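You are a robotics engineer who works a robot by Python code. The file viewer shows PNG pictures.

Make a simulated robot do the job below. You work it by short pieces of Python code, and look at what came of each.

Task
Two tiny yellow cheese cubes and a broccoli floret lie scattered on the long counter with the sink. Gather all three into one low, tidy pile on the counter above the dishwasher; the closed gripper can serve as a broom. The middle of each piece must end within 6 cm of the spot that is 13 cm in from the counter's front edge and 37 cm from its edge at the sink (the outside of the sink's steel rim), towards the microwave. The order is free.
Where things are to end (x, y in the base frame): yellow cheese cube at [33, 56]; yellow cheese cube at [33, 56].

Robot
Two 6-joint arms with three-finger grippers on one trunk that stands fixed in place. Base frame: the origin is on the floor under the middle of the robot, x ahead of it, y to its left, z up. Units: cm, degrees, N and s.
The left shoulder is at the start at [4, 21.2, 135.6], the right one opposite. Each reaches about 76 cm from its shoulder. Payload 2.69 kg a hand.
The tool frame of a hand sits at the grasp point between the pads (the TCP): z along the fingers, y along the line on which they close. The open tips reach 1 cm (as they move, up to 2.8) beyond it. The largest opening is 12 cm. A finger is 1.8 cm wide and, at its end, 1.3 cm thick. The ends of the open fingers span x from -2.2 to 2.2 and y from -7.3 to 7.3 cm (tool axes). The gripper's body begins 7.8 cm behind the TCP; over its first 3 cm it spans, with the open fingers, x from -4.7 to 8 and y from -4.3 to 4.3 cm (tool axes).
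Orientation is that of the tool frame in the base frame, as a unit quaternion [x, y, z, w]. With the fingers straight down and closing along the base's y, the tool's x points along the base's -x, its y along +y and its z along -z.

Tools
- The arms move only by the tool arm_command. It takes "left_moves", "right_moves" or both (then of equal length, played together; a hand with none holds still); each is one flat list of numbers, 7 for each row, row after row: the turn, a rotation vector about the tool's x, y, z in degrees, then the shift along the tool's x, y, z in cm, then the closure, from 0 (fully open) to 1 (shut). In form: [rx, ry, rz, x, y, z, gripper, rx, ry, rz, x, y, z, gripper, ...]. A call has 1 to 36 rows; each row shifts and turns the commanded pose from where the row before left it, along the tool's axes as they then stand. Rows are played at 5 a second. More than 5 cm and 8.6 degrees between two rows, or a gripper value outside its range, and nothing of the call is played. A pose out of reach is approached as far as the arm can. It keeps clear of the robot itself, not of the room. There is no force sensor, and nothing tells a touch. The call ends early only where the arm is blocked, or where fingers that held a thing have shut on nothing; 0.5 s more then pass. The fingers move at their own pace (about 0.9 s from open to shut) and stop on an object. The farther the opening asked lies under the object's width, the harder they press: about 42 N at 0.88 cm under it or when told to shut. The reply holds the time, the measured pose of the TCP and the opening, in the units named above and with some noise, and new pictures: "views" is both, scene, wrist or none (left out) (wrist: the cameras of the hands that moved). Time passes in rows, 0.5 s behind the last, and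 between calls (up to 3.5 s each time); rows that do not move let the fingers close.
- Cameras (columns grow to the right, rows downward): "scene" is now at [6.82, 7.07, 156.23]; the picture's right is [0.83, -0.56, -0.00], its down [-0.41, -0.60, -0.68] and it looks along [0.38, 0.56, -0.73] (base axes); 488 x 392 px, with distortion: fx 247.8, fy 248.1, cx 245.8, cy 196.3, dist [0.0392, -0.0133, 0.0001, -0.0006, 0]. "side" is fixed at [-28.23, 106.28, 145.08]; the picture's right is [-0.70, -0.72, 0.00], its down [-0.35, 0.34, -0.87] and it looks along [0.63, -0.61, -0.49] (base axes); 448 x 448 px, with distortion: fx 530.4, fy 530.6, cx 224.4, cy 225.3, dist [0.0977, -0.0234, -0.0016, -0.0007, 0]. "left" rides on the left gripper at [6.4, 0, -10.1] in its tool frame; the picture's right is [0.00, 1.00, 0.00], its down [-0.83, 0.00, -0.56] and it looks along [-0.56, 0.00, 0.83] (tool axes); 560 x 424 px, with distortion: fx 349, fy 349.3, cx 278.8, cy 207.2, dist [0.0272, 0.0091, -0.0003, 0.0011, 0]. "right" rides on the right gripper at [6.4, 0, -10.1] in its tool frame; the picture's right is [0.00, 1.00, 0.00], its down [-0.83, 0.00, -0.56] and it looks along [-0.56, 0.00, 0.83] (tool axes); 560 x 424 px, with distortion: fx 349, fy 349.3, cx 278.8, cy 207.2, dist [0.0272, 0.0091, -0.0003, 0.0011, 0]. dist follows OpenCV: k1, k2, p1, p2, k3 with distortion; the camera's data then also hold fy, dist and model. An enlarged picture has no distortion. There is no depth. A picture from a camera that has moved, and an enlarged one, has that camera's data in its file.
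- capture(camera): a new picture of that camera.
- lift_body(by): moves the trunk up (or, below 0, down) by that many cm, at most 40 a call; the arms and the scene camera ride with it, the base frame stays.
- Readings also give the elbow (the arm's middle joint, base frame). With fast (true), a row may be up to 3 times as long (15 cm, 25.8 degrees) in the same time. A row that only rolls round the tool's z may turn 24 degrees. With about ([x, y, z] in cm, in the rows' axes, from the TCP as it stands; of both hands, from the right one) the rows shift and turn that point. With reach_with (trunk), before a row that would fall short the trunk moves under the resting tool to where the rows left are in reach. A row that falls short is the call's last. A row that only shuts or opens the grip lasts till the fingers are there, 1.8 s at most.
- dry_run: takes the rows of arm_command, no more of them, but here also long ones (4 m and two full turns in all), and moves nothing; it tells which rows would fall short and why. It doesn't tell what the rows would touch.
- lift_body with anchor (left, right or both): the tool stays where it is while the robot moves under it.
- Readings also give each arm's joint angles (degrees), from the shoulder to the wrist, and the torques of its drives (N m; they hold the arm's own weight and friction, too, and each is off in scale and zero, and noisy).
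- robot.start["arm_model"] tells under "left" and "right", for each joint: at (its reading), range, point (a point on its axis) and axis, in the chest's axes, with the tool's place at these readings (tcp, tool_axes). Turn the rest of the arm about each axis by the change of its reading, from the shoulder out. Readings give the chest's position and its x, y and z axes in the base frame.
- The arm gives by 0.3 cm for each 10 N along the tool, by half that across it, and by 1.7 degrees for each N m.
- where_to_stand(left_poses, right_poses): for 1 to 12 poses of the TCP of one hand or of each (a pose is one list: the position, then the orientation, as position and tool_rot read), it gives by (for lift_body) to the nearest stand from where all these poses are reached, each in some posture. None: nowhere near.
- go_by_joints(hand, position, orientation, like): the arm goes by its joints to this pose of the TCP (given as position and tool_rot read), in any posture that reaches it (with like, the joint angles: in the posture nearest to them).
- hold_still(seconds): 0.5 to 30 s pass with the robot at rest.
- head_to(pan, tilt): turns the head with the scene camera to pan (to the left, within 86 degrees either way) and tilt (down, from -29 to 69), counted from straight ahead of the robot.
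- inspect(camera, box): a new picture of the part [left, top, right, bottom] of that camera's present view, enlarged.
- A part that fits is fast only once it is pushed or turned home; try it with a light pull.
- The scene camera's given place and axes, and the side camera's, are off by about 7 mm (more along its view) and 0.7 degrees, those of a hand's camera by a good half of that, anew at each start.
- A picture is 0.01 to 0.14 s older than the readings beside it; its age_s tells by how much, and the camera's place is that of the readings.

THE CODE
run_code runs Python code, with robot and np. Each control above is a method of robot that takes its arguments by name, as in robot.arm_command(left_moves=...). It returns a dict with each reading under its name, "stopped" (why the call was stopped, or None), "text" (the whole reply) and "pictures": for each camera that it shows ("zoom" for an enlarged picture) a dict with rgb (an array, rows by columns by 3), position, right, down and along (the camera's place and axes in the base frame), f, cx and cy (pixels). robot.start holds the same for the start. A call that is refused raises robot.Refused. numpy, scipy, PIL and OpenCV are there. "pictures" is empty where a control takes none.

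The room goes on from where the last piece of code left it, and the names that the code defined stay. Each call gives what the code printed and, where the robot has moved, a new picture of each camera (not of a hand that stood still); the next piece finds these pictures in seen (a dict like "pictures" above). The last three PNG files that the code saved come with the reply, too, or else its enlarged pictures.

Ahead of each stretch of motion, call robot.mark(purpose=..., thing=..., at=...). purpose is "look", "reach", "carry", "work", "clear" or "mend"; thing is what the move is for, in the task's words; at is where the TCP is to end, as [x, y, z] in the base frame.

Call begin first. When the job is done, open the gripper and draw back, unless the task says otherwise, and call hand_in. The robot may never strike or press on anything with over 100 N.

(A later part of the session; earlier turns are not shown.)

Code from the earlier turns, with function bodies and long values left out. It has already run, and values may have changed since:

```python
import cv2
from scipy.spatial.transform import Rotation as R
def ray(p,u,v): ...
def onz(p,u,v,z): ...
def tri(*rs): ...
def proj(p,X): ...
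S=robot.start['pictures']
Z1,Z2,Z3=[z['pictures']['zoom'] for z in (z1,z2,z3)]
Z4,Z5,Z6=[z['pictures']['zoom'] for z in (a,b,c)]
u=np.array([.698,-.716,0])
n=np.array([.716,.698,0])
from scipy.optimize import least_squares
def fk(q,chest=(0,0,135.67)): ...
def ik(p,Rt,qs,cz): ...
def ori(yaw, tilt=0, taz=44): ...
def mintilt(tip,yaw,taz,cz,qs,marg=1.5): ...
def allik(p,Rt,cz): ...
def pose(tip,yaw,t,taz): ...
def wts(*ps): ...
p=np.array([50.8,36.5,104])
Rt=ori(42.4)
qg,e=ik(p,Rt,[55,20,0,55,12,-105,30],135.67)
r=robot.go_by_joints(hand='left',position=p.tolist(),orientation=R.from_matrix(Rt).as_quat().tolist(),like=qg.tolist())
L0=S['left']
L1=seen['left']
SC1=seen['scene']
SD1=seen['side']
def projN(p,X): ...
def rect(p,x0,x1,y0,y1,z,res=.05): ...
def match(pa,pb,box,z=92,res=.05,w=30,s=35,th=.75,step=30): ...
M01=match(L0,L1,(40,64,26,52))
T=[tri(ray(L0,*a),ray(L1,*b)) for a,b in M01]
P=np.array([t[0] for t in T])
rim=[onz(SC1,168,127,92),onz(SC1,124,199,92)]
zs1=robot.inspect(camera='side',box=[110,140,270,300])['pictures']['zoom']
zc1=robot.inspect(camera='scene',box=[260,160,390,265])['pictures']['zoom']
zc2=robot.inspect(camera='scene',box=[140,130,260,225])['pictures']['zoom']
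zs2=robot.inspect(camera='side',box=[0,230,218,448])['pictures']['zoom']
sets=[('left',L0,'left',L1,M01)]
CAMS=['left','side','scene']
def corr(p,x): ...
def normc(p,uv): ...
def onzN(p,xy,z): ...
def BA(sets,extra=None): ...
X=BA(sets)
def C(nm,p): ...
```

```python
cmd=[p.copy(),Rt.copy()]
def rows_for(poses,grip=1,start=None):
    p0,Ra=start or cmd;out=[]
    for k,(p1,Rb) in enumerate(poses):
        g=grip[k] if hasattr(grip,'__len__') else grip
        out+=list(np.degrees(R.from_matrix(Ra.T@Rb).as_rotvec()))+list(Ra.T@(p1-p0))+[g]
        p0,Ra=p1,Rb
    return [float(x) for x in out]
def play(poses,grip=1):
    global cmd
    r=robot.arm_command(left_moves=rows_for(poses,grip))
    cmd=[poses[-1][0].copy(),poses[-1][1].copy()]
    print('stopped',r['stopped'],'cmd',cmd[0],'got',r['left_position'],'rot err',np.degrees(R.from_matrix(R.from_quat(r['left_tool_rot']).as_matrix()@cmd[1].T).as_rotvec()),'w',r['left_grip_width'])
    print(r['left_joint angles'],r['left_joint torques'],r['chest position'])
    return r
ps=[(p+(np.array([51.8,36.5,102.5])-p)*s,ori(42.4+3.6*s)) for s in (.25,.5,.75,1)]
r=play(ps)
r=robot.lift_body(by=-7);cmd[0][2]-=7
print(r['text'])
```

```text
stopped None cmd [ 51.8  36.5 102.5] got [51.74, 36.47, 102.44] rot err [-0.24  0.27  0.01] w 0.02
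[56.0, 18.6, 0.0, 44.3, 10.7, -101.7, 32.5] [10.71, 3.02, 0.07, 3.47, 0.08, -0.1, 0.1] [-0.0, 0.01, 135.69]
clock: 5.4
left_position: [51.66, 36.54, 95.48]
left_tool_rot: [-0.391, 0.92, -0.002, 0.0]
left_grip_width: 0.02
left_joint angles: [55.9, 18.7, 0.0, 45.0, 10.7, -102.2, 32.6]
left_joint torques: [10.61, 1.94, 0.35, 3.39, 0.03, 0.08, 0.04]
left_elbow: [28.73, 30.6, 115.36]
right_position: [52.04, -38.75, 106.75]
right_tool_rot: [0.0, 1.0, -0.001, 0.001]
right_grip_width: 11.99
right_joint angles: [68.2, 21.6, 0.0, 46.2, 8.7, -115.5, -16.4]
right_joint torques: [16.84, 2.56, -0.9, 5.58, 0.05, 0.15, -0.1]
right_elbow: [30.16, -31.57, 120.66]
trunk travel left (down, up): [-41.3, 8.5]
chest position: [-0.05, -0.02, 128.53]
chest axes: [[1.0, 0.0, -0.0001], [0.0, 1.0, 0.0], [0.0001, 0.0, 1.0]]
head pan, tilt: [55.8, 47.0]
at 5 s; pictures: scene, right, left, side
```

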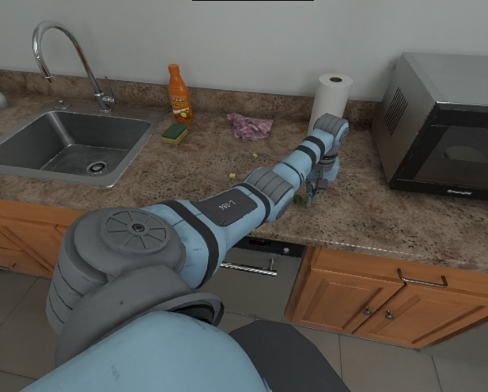

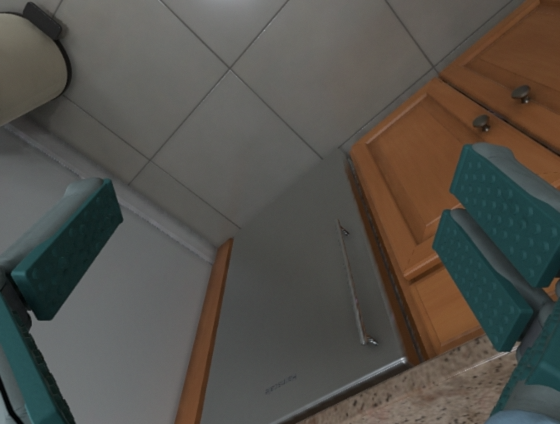

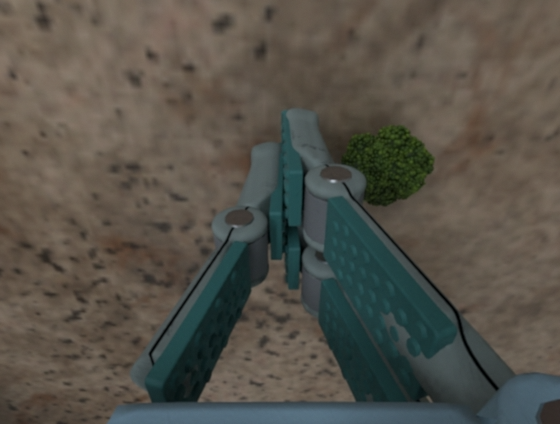

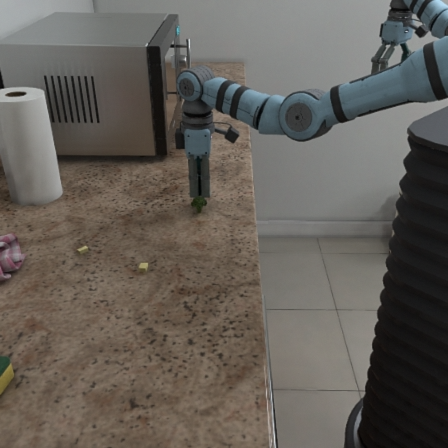

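```python
L2=seen['left'];SC2=seen['scene']
za=robot.inspect(camera='side',box=[162,155,237,230])['pictures']['zoom']
zb=robot.inspect(camera='scene',box=[268,165,348,229])['pictures']['zoom']
zc=robot.inspect(camera='left',box=[230,80,350,171])['pictures']['zoom']
for na,pa,nb,pb,box,res in [('left',L1,'left',L2,(38,66,24,52),.04),('left',L2,'side',za,(40,64,26,50),.05),('left',L2,'scene',zb,(38,64,24,52),.05),('side',za,'scene',zb,(38,64,24,52),.06)]:
    m=match(pa,pb,box,z=90.8,res=res,th=.7,step=25);print(na,nb,len(m));sets.append((na,pa,nb,pb,m))
X=BA(sets)
```

```text
left left 164
left side 14
left scene 37
side scene 0
[[-0.04  0.18  0.02 -0.17  0.03  0.2 ]
 [-0.04 -0.16  0.31 -0.38 -0.08  0.28]
 [ 0.57  0.29  0.06 -0.05  0.43  0.39]] 90.90401739595451 +- 0.21973286863156524 [0.03, 0.03, 0.02, 0.04, 0.03, 0.02, 0.01, 0.06, 0.04, 0.04]
at 5 s; pictures: 042_zoom.png, 043_zoom.png, 044_zoom.png
```

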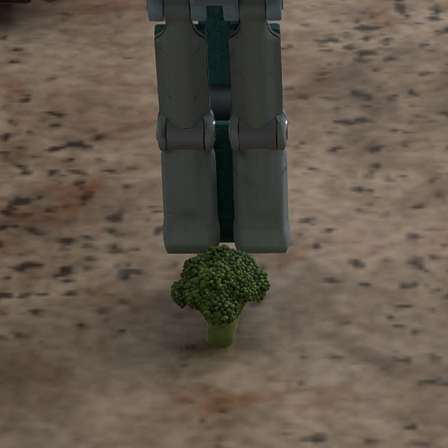

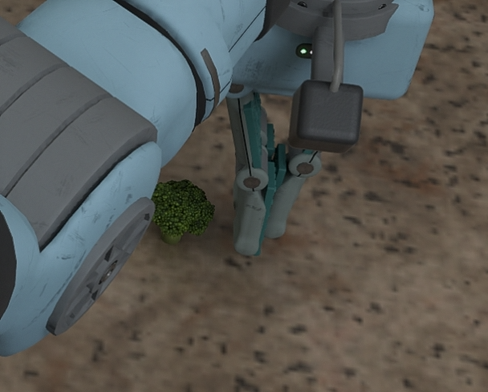

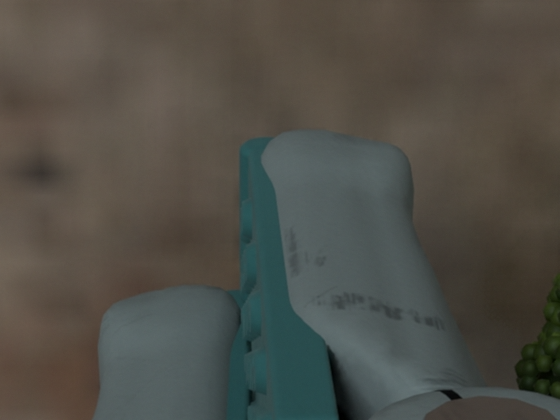

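```python
tp=np.array(r['left_position']);Rm=R.from_quat(r['left_tool_rot']).as_matrix()
x,e=tri(ray(C('left',zc),402,146),ray(C('scene',zb),238,253),ray(C('side',za),287,251));print(x,e,Rm.T@(x-tp))
x,e=tri(ray(C('left',zc),245,140),ray(C('scene',zb),258,255));print(x,e,Rm.T@(x-tp))
def onplane_tool(p,u_,v_,axis,val):
    o,d=ray(p,u_,v_);o=Rm.T@(o-tp);d=Rm.T@d;return o+d*(val-o[axis])/d[axis]
print(onplane_tool(C('side',za),262,253,1,1.1),onplane_tool(C('side',za),187,254,1,1.1),onplane_tool(C('side',za),226,242,1,0),onplane_tool(C('side',za),163,240,1,.7),onplane_tool(C('side',za),290,240,1,.7))
print('broc crown',tri(ray(C('left',L2),388,165),ray(C('side',za),221,283),ray(C('scene',zb),183,207)))
print('stem',onz(C('side',za),221,343,X[18]),onz(C('scene',zb),170,238,X[18]))
```

```text
[49.32 35.76 93.1 ] [0.16, 0.16, 0.03] [2.18 1.15 2.38]
[50.14 35.02 93.01] [0.01, 0.01] [2.14 0.05 2.47]
[1.28 1.1  2.51] [-1.48  1.1   2.53] [-0.09 -0.    2.59] [-2.37  0.7   2.14] [2.3  0.7  2.18]
broc crown (array([48.84, 39.33, 93.33]), [0.22, 0.12, 0.26])
stem [48.74 39.59 90.9 ] [48.91 39.44 90.9 ]
at 5 s; pictures: none, as the robot has not moved
```

```python
H=90.9
d=np.array([-np.sin(np.radians(46)),np.cos(np.radians(46)),0])
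s0=np.array([51.8,36.5,93.85])
robot.mark(purpose='work',thing='broccoli floret',at=[35,52.8,93.85])
ps=[(s0+d*s+[0,0,h],ori(46)) for s,h in [(.1,.8),(.5,.1),(1.1,0),(1.7,0),(2.4,0),(3.2,0),(4.1,0),(5.1,0),(6.1,0),(7.1,0),(8,0)]]
r=play(ps)
za=robot.inspect(camera='side',box=[160,180,240,260])['pictures']['zoom']
```

```text
stopped None cmd [46.05 42.06 93.85] got [45.99, 41.99, 93.73] rot err [-0.26  0.02 -0.1 ] w 0.02
[42.1, 29.2, 0.0, 62.2, 22.4, -107.0, 32.3] [9.17, 4.62, -0.26, 2.95, -0.07, 0.02, 0.04] [-0.07, -0.0, 128.55]
at 8 s; pictures: scene, left, side, 046_zoom.png
```

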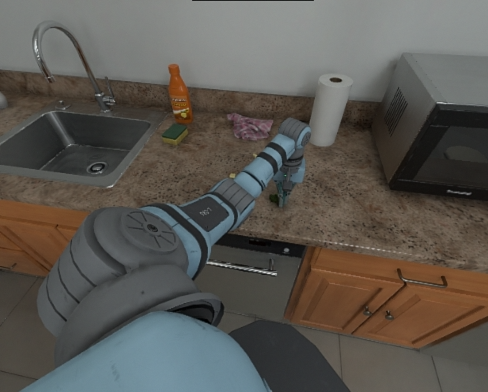

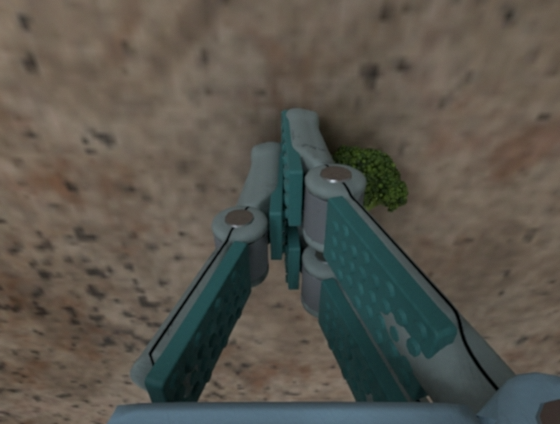

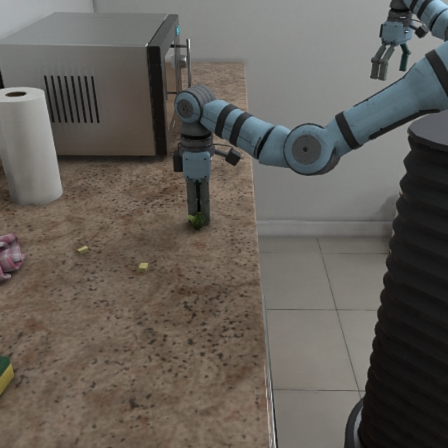

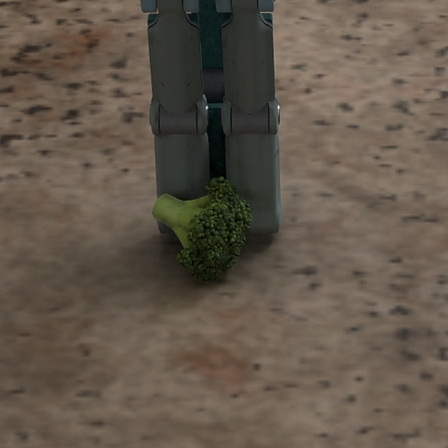

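```python
L3=seen['left']
ps=[(s0+d*s,ori(46)) for s in (8.6,9.6,10.7,11.8,12.9,14,15.1,16.2,17)]
r=play(ps)
za=robot.inspect(camera='side',box=[155,205,245,295])['pictures']['zoom']
```

```text
stopped None cmd [39.57 48.31 93.85] got [39.48, 48.42, 93.78] rot err [-0.26  0.02 -0.1 ] w 0.02
[29.5, 43.7, 0.0, 71.7, 38.9, -105.6, 33.0] [7.62, 7.41, 0.28, 2.57, -0.09, -0.05, 0.1] [-0.06, -0.0, 128.56]
at 10 s; pictures: scene, left, side, 049_zoom.png
```

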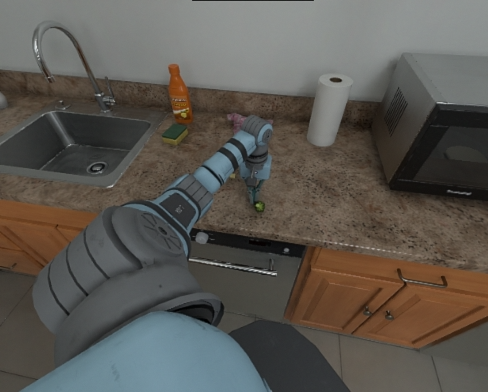

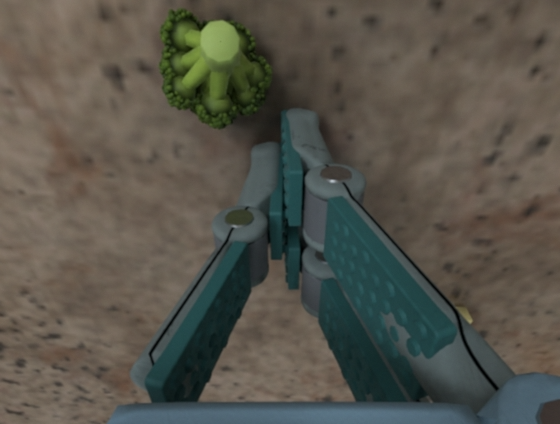

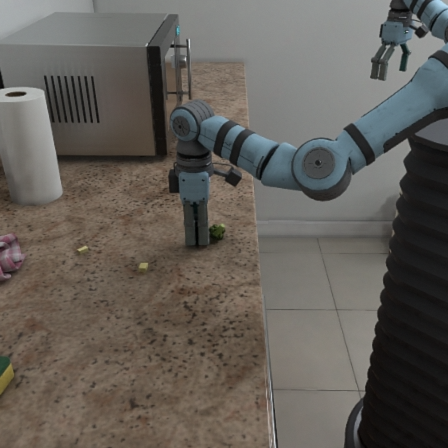

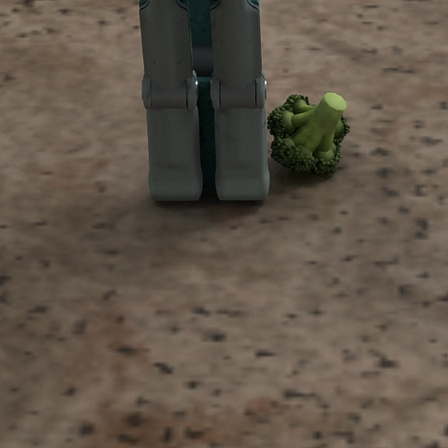

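```python
L4=seen['left']
def green(p,near,rad=5):
    I=p['rgb'].astype(float);m=(I[...,1]>I[...,0]*1.08)&(I[...,1]>I[...,2]*1.45)&(I[...,1]>12)
    c=projN(p,np.array(near,float));dist=(np.array(near)-p['position'])@p['along']
    yy,xx=np.mgrid[:m.shape[0],:m.shape[1]];m&=np.hypot(xx-c[0],yy-c[1])<rad*p['f']/dist
    m=cv2.morphologyEx(m.astype(np.uint8),cv2.MORPH_CLOSE,np.ones((5,5),np.uint8))
    k,lab,st,cen=cv2.connectedComponentsWithStats(m)
    if k<2: return None,0
    i=1+np.argmax(st[1:,4]);return cen[i],st[i,4]
g=[38.3,44.2,92.2]
zb=robot.inspect(camera='scene',box=[220,172,300,236])['pictures']['zoom']
obs=[(C('left',L4)),C('side',za),C('scene',zb)]
cs=[green(o,g) for o in obs];print(cs)
B,e=tri(*[ray(o,*c[0]) for o,c in zip(obs,cs)]);print(B,e,B@n)
```

```text
[(array([212.02,  68.13]), np.int32(9666)), (array([308.49, 133.84]), np.int32(4979)), (array([241.57, 212.27]), np.int32(3539))]
[38.29 44.08 92.21] [0.02, 0.02, 0.01] 58.18497744575595
at 10 s; pictures: 051_zoom.png
```

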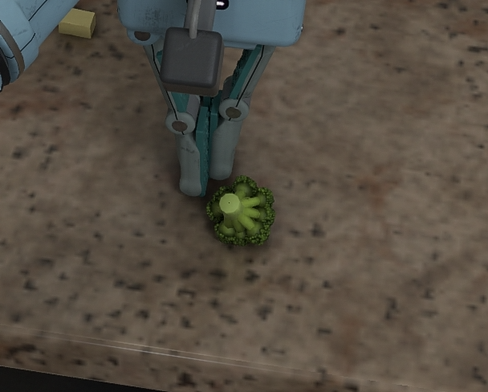

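```python
ZB=93.85
goal=np.array([32.4,55.4,ZB])
B0=np.array([B[0],B[1],ZB]);dv=(goal-B0);dv/=np.linalg.norm(dv);yaw=np.degrees(np.arctan2(-dv[0],dv[1]));print(yaw)
def pol(a,rad): return B0+rad*np.array([np.cos(np.radians(a)),np.sin(np.radians(a)),0])
ps=[(pol(a,rad),ori(y)) for a,rad,y in [(62,4.9,45),(42,5.1,43),(18,5.3,39),(-6,5.3,35),(-30,5.3,31),(-50,5.0,28),(yaw-88,4.3,yaw),(yaw-90,3.5,yaw),(yaw-90,2.8,yaw),(yaw-90,2.1,yaw),(yaw-90,1.4,yaw),(yaw-90,.7,yaw),(yaw-90,0,yaw),(yaw-90,-.6,yaw)]]
print(robot.dry_run(left_moves=rows_for(ps))['text'])
robot.mark(purpose='mend',thing='broccoli floret',at=ps[-1][0].tolist())
r=play(ps)
def sidezoom(pt,half=42):
    c=projN(C('side',SD1),np.array(pt,float))
    return robot.inspect(camera='side',box=[int(c[0]-half),int(c[1]-half),int(c[0]+half),int(c[1]+half)])['pictures']['zoom']
def findB():
    g=cmd[0]+cmd[1][:,1]*3;g[2]=92.2
    z=C('side',sidezoom(g));c,a=green(z,g);b=onz(z,*c,92.25)
    print('floret',b,'in tool',cmd[1].T@(b-cmd[0]),a);return b
B=findB()
```

```text
27.500502729124197
every row is in reach
stopped None cmd [38.02 44.61 93.85] got [37.88, 44.74, 93.78] rot err [-0.03  0.11  0.04] w 0.02
[23.1, 43.1, 0.0, 84.6, 41.7, -109.3, 23.5] [6.8, 7.36, -0.09, 2.69, -0.14, -0.08, 0.08] [-0.05, -0.0, 128.55]
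floret [36.85 47.37 92.25] in tool [-0.23  2.98  1.6 ] 6624
at 13 s; pictures: scene, left, side, 054_zoom.png
```

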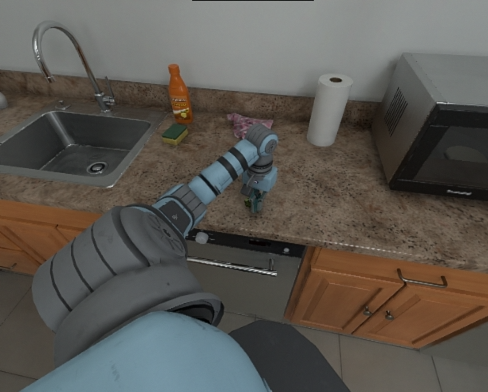

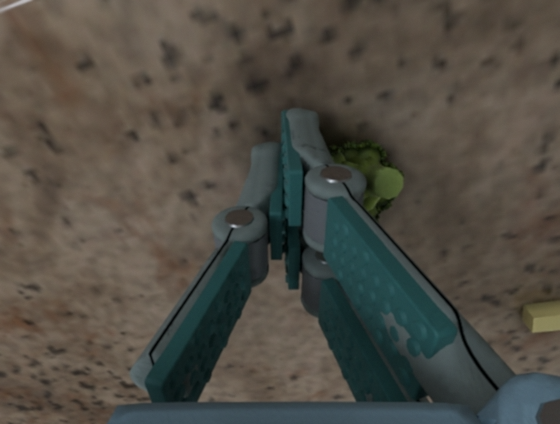

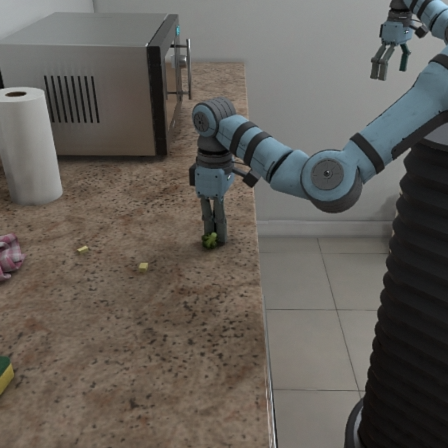

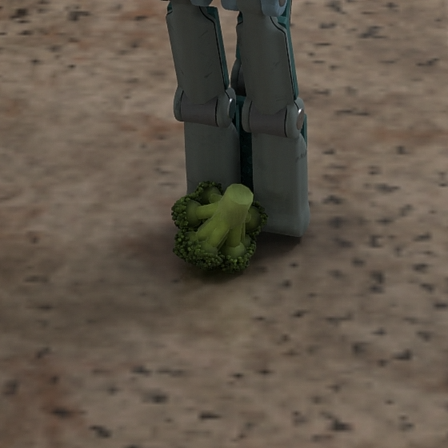

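```python
robot.mark(purpose='work',thing='broccoli floret',at=(goal-dv*2.95).tolist())
def pushB(L):
    global yaw
    b=np.array([B[0],B[1],ZB]);dv=goal-b;rem=np.linalg.norm(dv);dv/=rem;L=min(L,rem)
    y1=np.degrees(np.arctan2(-dv[0],dv[1]));y1=yaw+np.clip(y1-yaw,-15,15)
    e=b+dv*L-ori(y1)[:,1]*2.95;k=int(np.ceil(L/.75))
    ps=[(cmd[0]+(e-cmd[0])*i/k,ori(yaw+(y1-yaw)*i/k)) for i in range(1,k+1)];yaw=y1
    return play(ps)
r=pushB(4.6);B=findB()
off=cmd[1].T@(B-cmd[0])
if abs(off[0])<.9 and off[1]<3.6:
    r=pushB(5);B=findB()
```

```text
stopped None cmd [36.05 48.81 93.85] got [35.99, 48.75, 93.72] rot err [-0.03  0.11  0.11] w 0.02
[19.6, 50.7, 0.0, 81.1, 48.8, -103.9, 22.0] [6.5, 9.33, -0.04, 2.05, -0.09, -0.03, 0.02] [-0.06, -0.0, 128.55]
floret [34.77 51.47 92.25] in tool [-0.17  2.94  1.6 ] 7147
stopped None cmd [33.93 52.87 93.85] got [33.86, 52.84, 93.95] rot err [-0.22 -0.06  0.08] w 0.02
[15.5, 57.6, 0.0, 76.5, 55.4, -98.0, 19.7] [5.38, 10.39, 0.24, 2.12, -0.04, -0.02, 0.09] [-0.05, -0.02, 128.56]
floret [32.56 55.42 92.25] in tool [-0.15  2.88  1.6 ] 7734
at 17 s; pictures: scene, left, side, 057_zoom.png, 059_zoom.png
```

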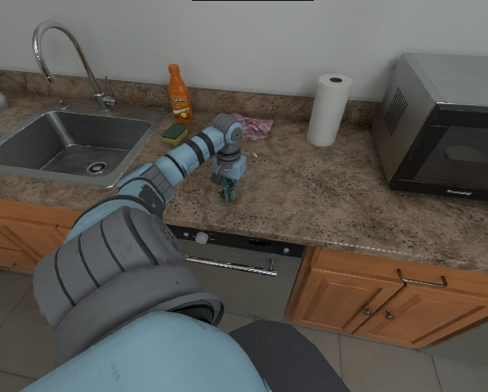

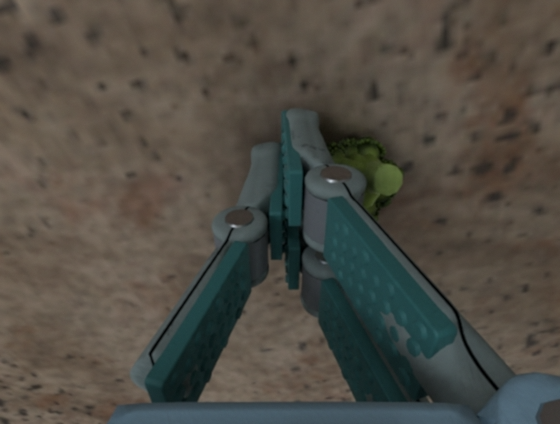

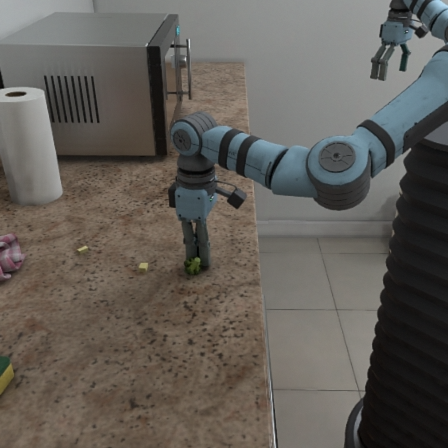

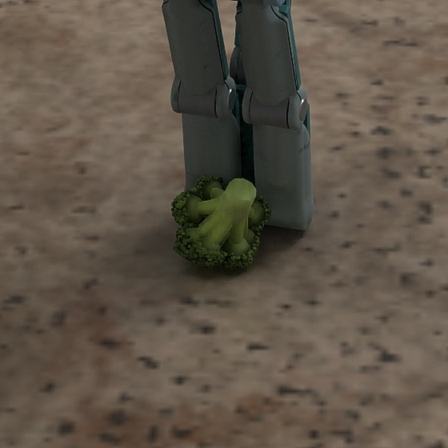

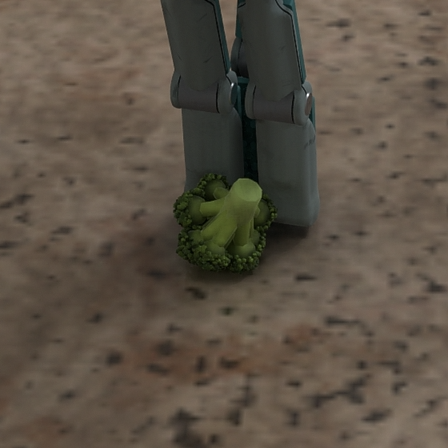

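```python
L5=seen['left']
zs=sidezoom([36,56,91],60)
m=match(L5,zs,(24,48,42,66),z=90.9,res=.05,th=.65,step=25);print(len(m));sets.append(('left',L5,'side',zs,m))
m=match(L4,L0,(30,54,36,60),z=90.9,res=.04,th=.7,step=25);print(len(m));sets.append(('left',L4,'left',L0,m))
m=match(L3,L1,(36,60,30,54),z=90.9,res=.04,th=.7,step=25);print(len(m));sets.append(('left',L3,'left',L1,m))
m=match(L3,L4,(32,58,32,58),z=90.9,res=.04,th=.7,step=25);print(len(m));sets.append(('left',L3,'left',L4,m))
m=match(L5,L4,(26,52,38,64),z=90.9,res=.04,th=.7,step=25);print(len(m));sets.append(('left',L5,'left',L4,m))
X=BA(sets);H=X[18]
z5=C('side',Z5)
print('c2 bottom',onz(z5,70,220,H),onz(z5,108,203,H),onz(z5,58,213,H),'c1 bottom',onz(z5,348,302,H),onz(z5,379,305,H),onz(z5,391,279,H))
c2=onz(z5,83,200,H+.35);c1=onz(z5,368,282,H+.42);print(c1,c2)
TIP=np.array([0,1.25,2.57])
az=29;a_=np.array([np.cos(np.radians(az)),np.sin(np.radians(az)),0]);m_=np.array([-a_[1],a_[0],0])
t0=np.array([c2[0],c2[1],H+.1])+a_*1.7+m_*.9;print(t0)
for cz in (120,118,116,114):
    for t in (38,39,40,41,42,43):
        P=pose(t0,az+90,t,az);q,e=ik(*P,[55,48,0,40,30,-60,80],cz)
        if e<.01: print(cz,t,q.round(0),fk(q,np.array([0,0,cz]))[2][3].round(0))
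    for t in (0,5,10,15):
        P=pose(t0-a_*20.5,az+90,t,az);q,e=ik(*P,[35,56,0,60,44,-100,96],cz)
        if e<.01: print('   end',cz,t,q.round(0),fk(q,np.array([0,0,cz]))[2][3].round(0))
```

```text
32
118
85
9
40
[[-0.13  0.11 -0.   -0.31  0.01  0.08]
 [ 0.27 -0.27  0.44 -0.41 -0.21  0.21]
 [ 0.64  0.4  -0.01 -0.02  0.44  0.28]] 90.91078134626576 +- 0.20551816139848147 [0.04, 0.02, 0.02, 0.05, 0.02, 0.02, 0.02, 0.08, 0.04, 0.05, 0.05, 0.03, 0.1, 0.14, 0.12]
c2 bottom [51.98 66.54 90.91] [52.02 64.79 90.91] [52.77 66.61 90.91] c1 bottom [39.57 62.06 90.91] [38.59 61.35 90.91] [39.68 59.97 90.91]
[39.6  61.07 91.33] [52.4  65.65 91.26]
[53.45 67.26 91.01]
120 43 [ 60.  47.   0.  22.  34. -49.  72.] [ 23.  43. 112.]
   end 120 0 [  42.   56.    0.   58.   41. -110.   91.] [ 17.  45. 110.]
   end 120 5 [  32.   61.    0.   68.   51. -104.   98.] [ 14.  47. 109.]
   end 120 10 [ 21.  67.   0.  76.  60. -96. 106.] [ 11.  48. 110.]
   end 120 15 [  7.  76.   0.  84.  70. -82. 113.] [  8.  50. 113.]
118 42 [ 62.  47.   0.  23.  31. -53.  73.] [ 23.  43. 111.]
118 43 [ 59.  48.   0.  28.  33. -54.  75.] [ 22.  43. 110.]
   end 118 0 [  44.   56.    0.   59.   40. -113.   91.] [ 17.  46. 108.]
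   end 118 5 [  34.   61.    0.   69.   51. -108.   98.] [ 14.  47. 108.]
   end 118 10 [ 24.  68.   0.  77.  61. -99. 106.] [ 11.  48. 109.]
   end 118 15 [  9.  78.   0.  85.  72. -84. 114.] [  8.  50. 113.]
116 41 [ 66.  48.   0.  23.  29. -56.  73.] [ 23.  43. 111.]
116 42 [ 62.  48.   0.  28.  31. -57.  75.] [ 23.  43. 109.]
116 43 [ 59.  49.   0.  32.  32. -57.  77.] [ 22.  43. 108.]
   end 116 5 [  38.   62.    0.   69.   50. -111.   98.] [ 15.  47. 107.]
   end 116 10 [  27.   69.    0.   77.   60. -102.  106.] [ 11.  48. 108.]
   end 116 15 [ 11.  80.   0.  85.  73. -87. 114.] [  8.  50. 111.]
114 40 [ 72.  47.   0.  19.  25. -58.  72.] [ 24.  43. 111.]
114 41 [ 67.  48.   0.  26.  28. -60.  74.] [ 23.  43. 109.]
114 42 [ 63.  49.   0.  31.  29. -61.  76.] [ 23.  43. 108.]
114 43 [ 60.  49.   0.  34.  31. -61.  78.] [ 22.  43. 107.]
   end 114 5 [  42.   62.    0.   69.   48. -115.   97.] [ 15.  47. 105.]
   end 114 10 [  31.   68.    0.   77.   59. -106.  105.] [ 12.  48. 106.]
   end 114 15 [ 16.  79.   0.  85.  72. -91. 113.] [  8.  50. 110.]
at 17 s; pictures: 061_zoom.png
```

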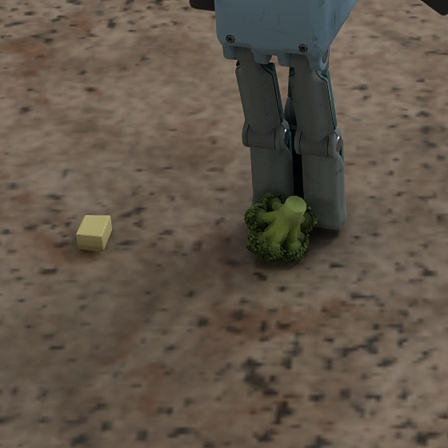

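```python
up=np.array([0,0,14.])
mid=((43.5,56.5,95.5),75,21,az)
for t in (40,41,42,43,44):
    keys=[mid,((50,64,95),110,38,az),(t0+[0,0,1.3],az+90,t,az),(t0,az+90,t,az),(t0-a_*2,az+90,t-5,az),(t0-a_*5,az+90,t-13,az),(t0-a_*10,az+90,t-24,az),(t0-a_*14,az+90,10,az),(t0-a_*20.5,az+90,8,az)]
    ps=[(pose(*k)[0]+up,pose(*k)[1]) for k in keys]
    print(t,robot.dry_run(left_moves=rows_for(ps))['text'])
print(allik(*pose(*mid),128.5),allik(*pose(*mid),114.5))
```

```text
40 every row is in reach
41 every row is in reach
42 every row is in reach
43 every row is in reach
44 every row is in reach
[[-60.0, 128.0, 0.0, 73.0, 135.0, -21.0, 63.0], [-60.0, 128.0, 0.0, 73.0, -45.0, 21.0, -117.0], [27.0, 52.0, 0.0, 73.0, 42.0, -86.0, 61.0], [27.0, 52.0, 0.0, 73.0, -138.0, 86.0, -119.0]] [[-33.0, 125.0, 0.0, 77.0, 122.0, -45.0, 68.0], [-33.0, 125.0, 0.0, 77.0, -58.0, 46.0, -112.0], [48.0, 55.0, 0.0, 77.0, 40.0, -109.0, 58.0], [48.0, 55.0, 0.0, 77.0, -140.0, 109.0, -122.0]]
at 17 s; pictures: scene, side
```

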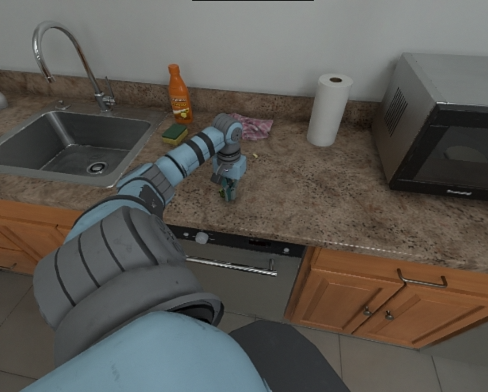

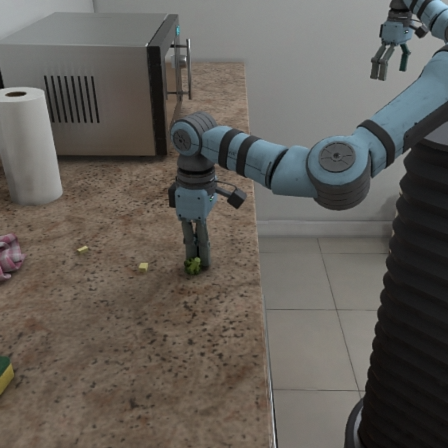

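```python
tipc=cmd[0]+cmd[1]@TIP;print(tipc,yaw)
keys=[(tipc+[.45,-.65,.2],yaw,0),(tipc+[1.5,-1.1,1.2],yaw+3,2),(tipc+[3.2,-.9,2.4],yaw+9,5.5),(tipc+[5.2,-.1,3.2],yaw+16,9.5),(tipc+[7.1,1.0,3.6],yaw+23,13.5),(tipc+[8.9,2.2,3.8],yaw+30,17.5),(tipc+[10.5,3.5,3.8],yaw+37,21.5),(tipc+[12,4.7,3.8],yaw+44,25),(tipc+[13,5.6,3.8],yaw+50,27.5)]
ps=[pose(k[0],k[1],k[2],az) for k in keys]
T0=41.5
k0=keys[-1];hover=t0+[0,0,1.3]
keys2=[(k0[0]+(hover-k0[0])*np.array([s,s,s**3]),k0[1]+(az+90-k0[1])*w,k0[2]+(T0-k0[2])*s) for s,w in [(.14,.14),(.32,.32),(.51,.5),(.69,.68),(.85,.85),(.96,.96),(1,1)]]
ps2=[pose(k[0],k[1],k[2],az) for k in keys2]
q=np.array(r['left_joint angles'])
for P in ps: q,e=ik(*P,q,128.55);print(q.round(0),round(e,2))
for P in ps[-1:]+ps2: q,e=ik(*P,q,114.55);print(q.round(0),round(e,2))
rw=np.array(rows_for(ps+ps2)).reshape(-1,7);print(np.linalg.norm(rw[:,:3],axis=1),np.linalg.norm(rw[:,3:6],axis=1))
assert np.linalg.norm(rw[:,:3],axis=1).max()<8.6
robot.mark(purpose='reach',thing='yellow cheese cube',at=pose(t0,az+90,T0,az)[0].tolist())
r=play(ps)
r=robot.lift_body(by=-14,anchor='left');print(r['text'],cmd[0])
```

```text
[33.28 53.94 91.28] 31.134140267074923
[  17.   56.    0.   77.   54. -100.   20.] 0.0
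[  18.   56.    0.   79.   53. -100.   25.] 0.0
[ 20.  56.   0.  80.  51. -99.  31.] 0.0
[ 23.  55.   0.  79.  48. -97.  37.] 0.0
[ 25.  54.   0.  77.  45. -93.  42.] 0.0
[ 27.  53.   0.  74.  43. -89.  47.] 0.0
[ 28.  52.   0.  71.  41. -84.  52.] 0.0
[ 29.  51.   0.  67.  40. -79.  57.] 0.0
[ 31.  51.   0.  64.  39. -76.  61.] 0.0
[ 48.  55.   0.  70.  37. -98.  60.] 0.0
[ 50.  54.   0.  66.  35. -94.  63.] 0.0
[ 52.  53.   0.  61.  33. -89.  66.] 0.0
[ 55.  52.   0.  55.  32. -83.  70.] 0.0
[ 58.  51.   0.  48.  30. -77.  73.] 0.0
[ 61.  50.   0.  40.  29. -70.  75.] 0.0
[ 64.  49.   0.  33.  28. -64.  76.] 0.0
[ 66.  49.   0.  29.  28. -62.  76.] 0.0
[0.   3.61 6.95 8.06 8.06 8.06 8.06 7.83 6.5  5.65 7.27 7.32 7.27 6.82
 4.44 1.61] [0.82 1.51 2.07 2.27 2.2  2.13 2.01 1.88 1.33 1.47 1.89 1.99 1.94 1.83
 1.36 0.52]
stopped None cmd [46.38 58.72 97.82] got [46.24, 58.68, 97.8] rot err [-0.05  0.1   0.19] w 0.02
[30.1, 50.9, 0.0, 65.0, 39.0, -76.0, 61.7] [7.05, 9.87, 0.38, 2.84, -0.02, 0.72, 0.07] [-0.03, -0.0, 128.55]
clock: 22.3
left_position: [46.17, 58.71, 97.74]
left_tool_rot: [-0.632, 0.738, -0.046, 0.234]
left_grip_width: 0.02
left_joint angles: [47.7, 54.9, 0.0, 70.9, 37.4, -97.7, 60.3]
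left_joint torques: [7.33, 7.03, 0.17, 2.39, -0.1, 0.8, 0.17]
left_elbow: [18.11, 45.29, 105.4]
right_position: [52.24, -38.79, 92.71]
right_tool_rot: [0.0, 1.0, -0.001, 0.001]
right_grip_width: 11.99
right_joint angles: [68.3, 21.5, 0.0, 45.6, 8.6, -115.0, -16.4]
right_joint torques: [17.1, 2.44, -0.98, 5.46, -0.04, 0.13, -0.11]
right_elbow: [30.42, -31.91, 107.3]
trunk travel left (down, up): [-27.3, 22.5]
chest position: [0.05, -0.08, 114.68]
chest axes: [[1.0, 0.0, -0.0003], [0.0, 1.0, -0.0002], [0.0003, 0.0002, 1.0]]
head pan, tilt: [55.8, 47.0] [46.38 58.72 97.82]
at 22 s; pictures: scene, right, left, side
```

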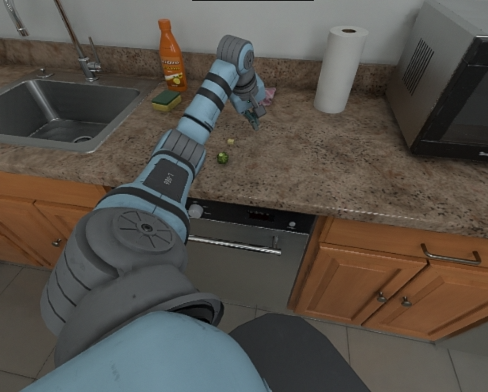

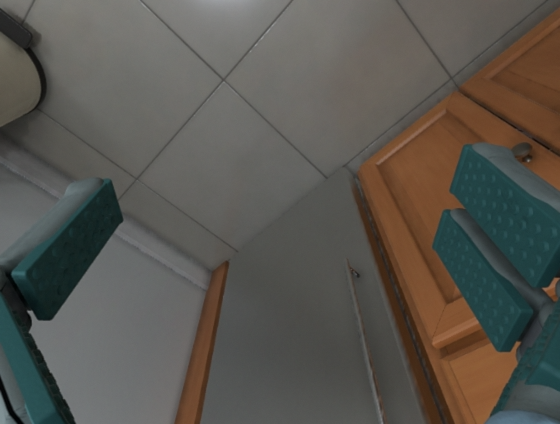

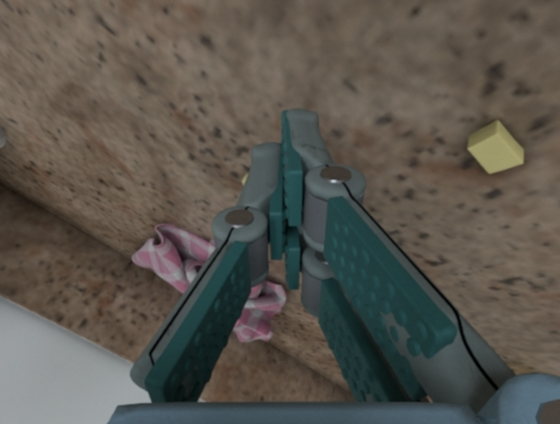

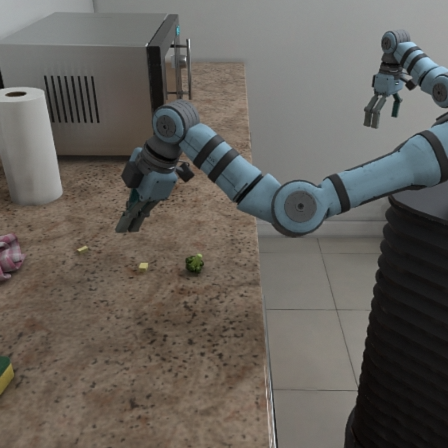

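```python
L6=seen['left']
zf=C('side',sidezoom([33,55,92]));c,a=green(zf,[33,55,92]);print('floret',onz(zf,*c,92.25))
r=play(ps2)
za=sidezoom([52.5,66,93],38)
zb=robot.inspect(camera='scene',box=[215,90,295,154])['pictures']['zoom']
```

```text
floret [32.95 54.62 92.25]
stopped None cmd [52.78 66.89 95.06] got [52.62, 66.75, 95.06] rot err [-0.02  0.18 -0.17] w 0.02
[64.2, 48.9, 0.0, 31.3, 28.8, -62.5, 76.3] [9.0, 5.49, 0.35, 4.19, 0.2, 1.02, 0.09] [0.05, -0.08, 114.68]
at 24 s; pictures: scene, left, side, 071_zoom.png, 073_zoom.png, 074_zoom.png
```

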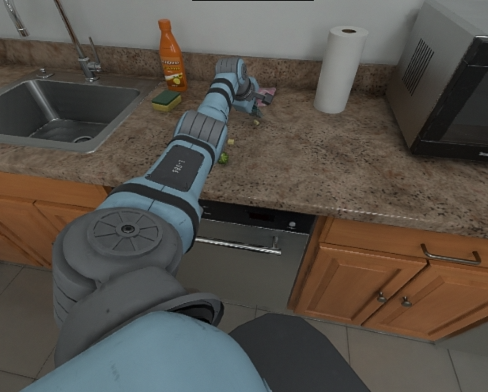

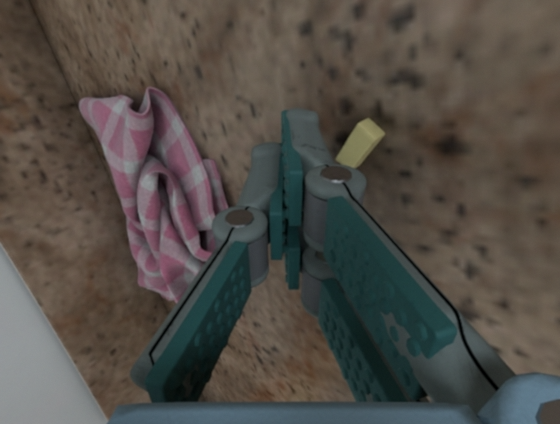

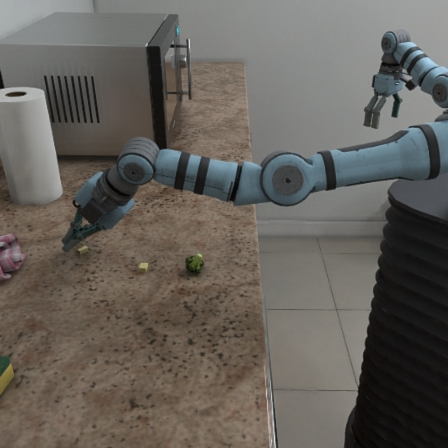

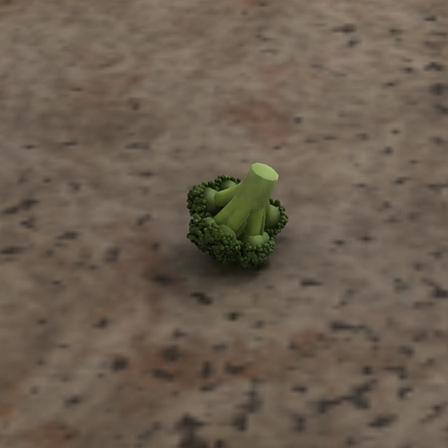

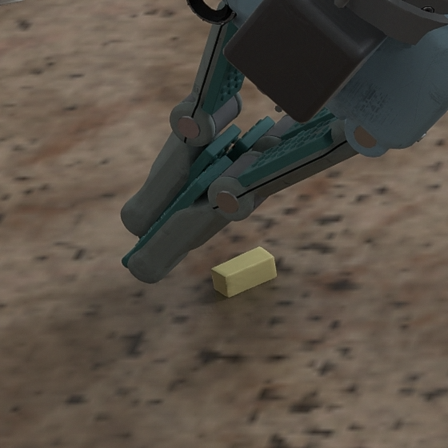

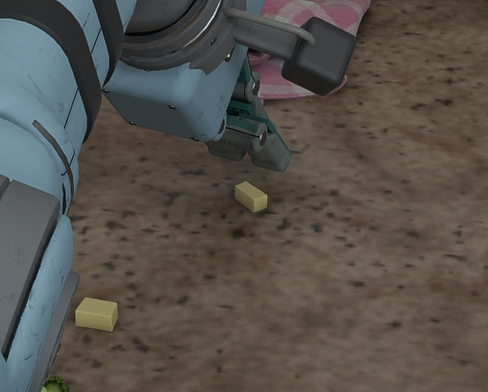

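```python
L7=seen['left']
zc=robot.inspect(camera='left',box=[265,85,405,191])['pictures']['zoom']
loc=[]
for na,pa,nb,pb,box,res in [('left',L7,'side',za,(42,66,55,78),.04),('left',L7,'scene',zb,(42,66,55,78),.04),('side',za,'scene',zb,(38,66,55,78),.05),('left',L6,'left',L7,(40,66,55,78),.04),('left',L6,'side',za,(40,66,55,78),.04)]:
    m=match(pa,pb,box,z=90.9,res=res,th=.7,step=20);print(na,nb,len(m));loc.append((na,pa,nb,pb,m))
Xg=X.copy()
for ss in (sets+loc,loc[:3]):
    X=BA(ss)
    print('cube bottom corner',tri(ray(C('side',za),277,276),ray(C('scene',zb),255,212)))
    print('tip corner',tri(ray(C('left',L7),316.2,111.3),ray(C('scene',zb),285,170)))
    tp=np.array(r['left_position']);Rm=R.from_quat(r['left_tool_rot']).as_matrix()
    print('model corner',tp+Rm@np.array([2.18,1.15,2.42]),'TIP',tp+Rm@TIP)
    print('far corner from side',onplane_tool(C('side',za),151,282,0,-2.15),tp+Rm@onplane_tool(C('side',za),151,282,0,-2.15))
    print('c2',tri(ray(C('side',za),244,271),ray(C('scene',zb),251,197)))
Xl=X.copy()
```

```text
left side 45
left scene 0
side scene 55
left left 63
left side 35
[[ 0.06  0.05  0.01 -0.23 -0.17  0.06]
 [ 0.26  0.05  0.6  -0.31 -0.19  0.33]
 [ 0.27  0.24 -0.04 -0.15  0.59  0.33]] 90.85680711259222 +- 0.09370238547129739 [0.04, 0.04, 0.03, 0.04, 0.04, 0.03, 0.02, 0.08, 0.04, 0.08, 0.05, 0.07, 0.11, 0.13, 0.14, 0.06, 0.03, 0.18, 0.09]
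cube bottom corner (array([51.9 , 64.76, 90.85]), [0.02, 0.02])
tip corner (array([53.84, 64.85, 92.73]), [0.06, 0.06])
model corner [54.31 65.2  92.48] TIP [53.28 67.12 92.3 ]
far corner from side [-2.15  1.35  2.41] [52.09 68.92 92.36]
c2 (array([52.29, 65.65, 91.23]), [0.01, 0.01])
[[-0.03  0.13  0.04 -0.04  0.    0.05]
 [ 0.04  0.06  0.05 -0.23 -0.03  0.13]
 [ 0.39  0.16 -0.02 -0.16  0.47  0.2 ]] 90.9038091590452 +- 0.2570789669599754 [0.02, 0.01]
cube bottom corner (array([51.83, 64.83, 90.92]), [0.03, 0.03])
tip corner (array([53.82, 64.93, 92.77]), [0.01, 0.01])
model corner [54.31 65.2  92.48] TIP [53.28 67.12 92.3 ]
far corner from side [-2.15  1.31  2.48] [52.15 68.95 92.33]
c2 (array([52.22, 65.73, 91.3 ]), [0.01, 0.01])
at 24 s; pictures: 076_zoom.png
```

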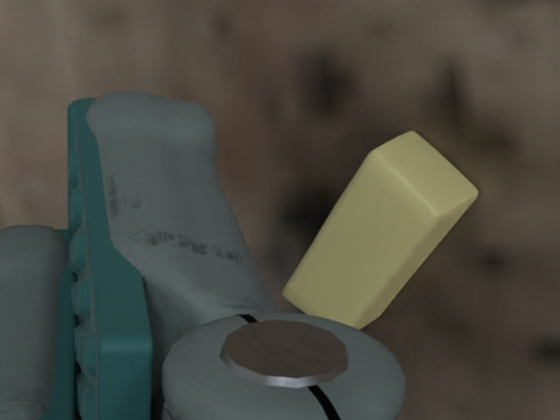

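```python
sets=sets+loc;X=BA(sets);H=X[18]
t0[2]=90.98
def tilt_at(s): return float(np.interp(s,[0,5,10,13,16,22],[41.5,30,19,13,10,9]))
def stroke(s,h=0,lat=0): return pose(t0-a_*s+m_*lat+[0,0,h+min(s,12)*.006],az+90,tilt_at(s),az)
ps=[stroke(0,.7),stroke(0,.2),stroke(.15,0)]+[stroke(s) for s in (.55,1,1.5,2,2.6,3.2,3.8,4.4,5)]
q=np.array(r['left_joint angles'])
for P in ps+[stroke(s) for s in (8,10,13,16,20)]: q,e=ik(*P,q,114.68);print(q.round(0),round(e,2))
robot.mark(purpose='work',thing='yellow cheese cubes',at=stroke(20.3)[0].tolist())
r=play(ps)
za=sidezoom([47,64,92],42)
zb=robot.inspect(camera='scene',box=[205,100,285,164])['pictures']['zoom']
```

```text
[[ 0.06  0.05  0.01 -0.23 -0.17  0.06]
 [ 0.26  0.05  0.6  -0.31 -0.19  0.33]
 [ 0.27  0.24 -0.04 -0.15  0.59  0.33]] 90.85680711259222 +- 0.09370238547129739 [0.04, 0.04, 0.03, 0.04, 0.04, 0.03, 0.02, 0.08, 0.04, 0.08, 0.05, 0.07, 0.11, 0.13, 0.14, 0.06, 0.03, 0.18, 0.09]
[ 65.  48.   0.  29.  29. -60.  75.] 0.0
[ 65.  48.   0.  28.  29. -60.  75.] 0.0
[ 64.  48.   0.  28.  29. -60.  75.] 0.0
[ 64.  49.   0.  30.  29. -62.  76.] 0.0
[ 63.  49.   0.  31.  29. -64.  77.] 0.0
[ 62.  49.   0.  33.  29. -66.  77.] 0.0
[ 62.  49.   0.  34.  29. -68.  78.] 0.0
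[ 62.  50.   0.  35.  29. -70.  79.] 0.0
[ 61.  50.   0.  36.  29. -72.  79.] 0.0
[ 61.  50.   0.  37.  29. -74.  80.] 0.0
[ 61.  50.   0.  38.  28. -76.  80.] 0.0
[ 61.  50.   0.  39.  28. -78.  80.] 0.0
[ 60.  51.   0.  43.  28. -88.  82.] 0.0
[ 60.  52.   0.  44.  28. -93.  82.] 0.0
[  58.   53.    0.   48.   29. -101.   83.] 0.0
[  51.   56.    0.   58.   37. -108.   89.] 0.0
[  34.   66.    0.   74.   56. -107.  102.] 0.0
stopped None cmd [48.9  64.74 93.86] got [48.73, 64.63, 93.65] rot err [ 0.1  -0.22  0.27] w 0.02
[58.5, 51.0, 0.0, 42.0, 29.8, -79.0, 81.8] [8.3, 6.46, 0.26, 3.69, 0.16, 0.83, 0.07] [0.04, -0.08, 114.68]
at 27 s; pictures: scene, left, side, 078_zoom.png, 079_zoom.png
```

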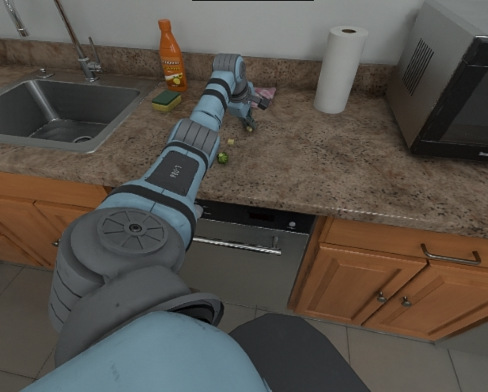

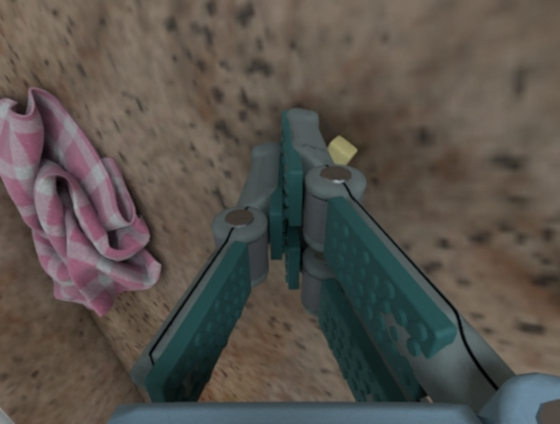

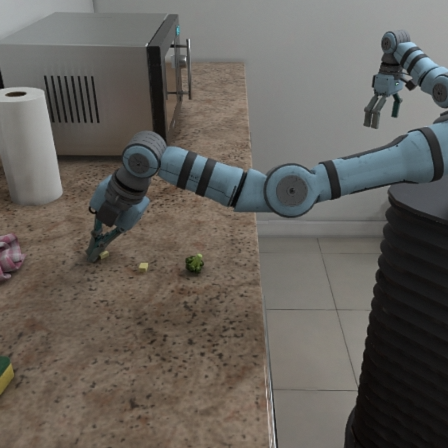

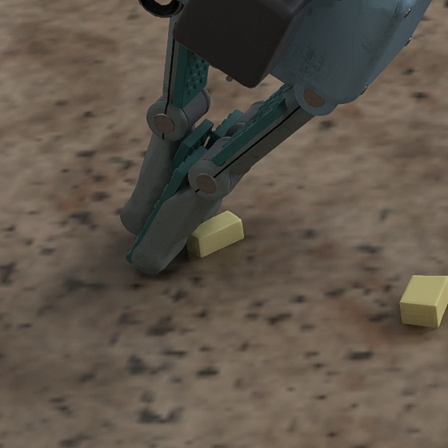

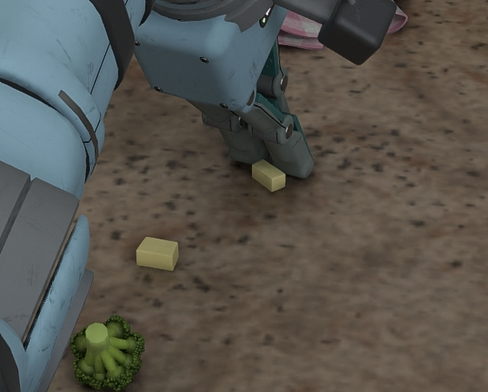

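```python
c2=tri(ray(C('side',za),216,234),ray(C('scene',zb),268,176))[0];c1=tri(ray(C('side',za),425,300),ray(C('scene',zb),157,254))[0]
fl=np.array([32.95,54.62,92])
for c in (c2,c1,fl): print(c,'s',(t0-c)@a_,'lat',(c-t0)@m_)
ps=[stroke(s,.04) for s in (5.5,6.2,7,7.8,8.6,9.4,10.2,11,11.8,12.6,13.2)]
r=play(ps)
za=sidezoom([39,60,92],46)
zb=robot.inspect(camera='scene',box=[195,110,275,174])['pictures']['zoom']
```

```text
[48.05 63.8  91.23] s 6.400843936930735 lat -0.4001671427805976
[39.42 61.13 91.28] s 15.246760365658709 lat 1.4432891867135267
[32.95 54.62 92.  ] s 24.05748417756605 lat -1.1135442569749148
stopped None cmd [42.47 61.17 93.88] got [42.5, 61.18, 93.9] rot err [-0.14  0.02  0.07] w 0.02
[58.0, 52.8, 0.0, 48.4, 29.3, -102.2, 83.8] [8.11, 5.75, 0.07, 3.04, 0.01, 0.24, 0.05] [0.04, -0.08, 114.68]
at 30 s; pictures: scene, left, side, 082_zoom.png, 083_zoom.png
```

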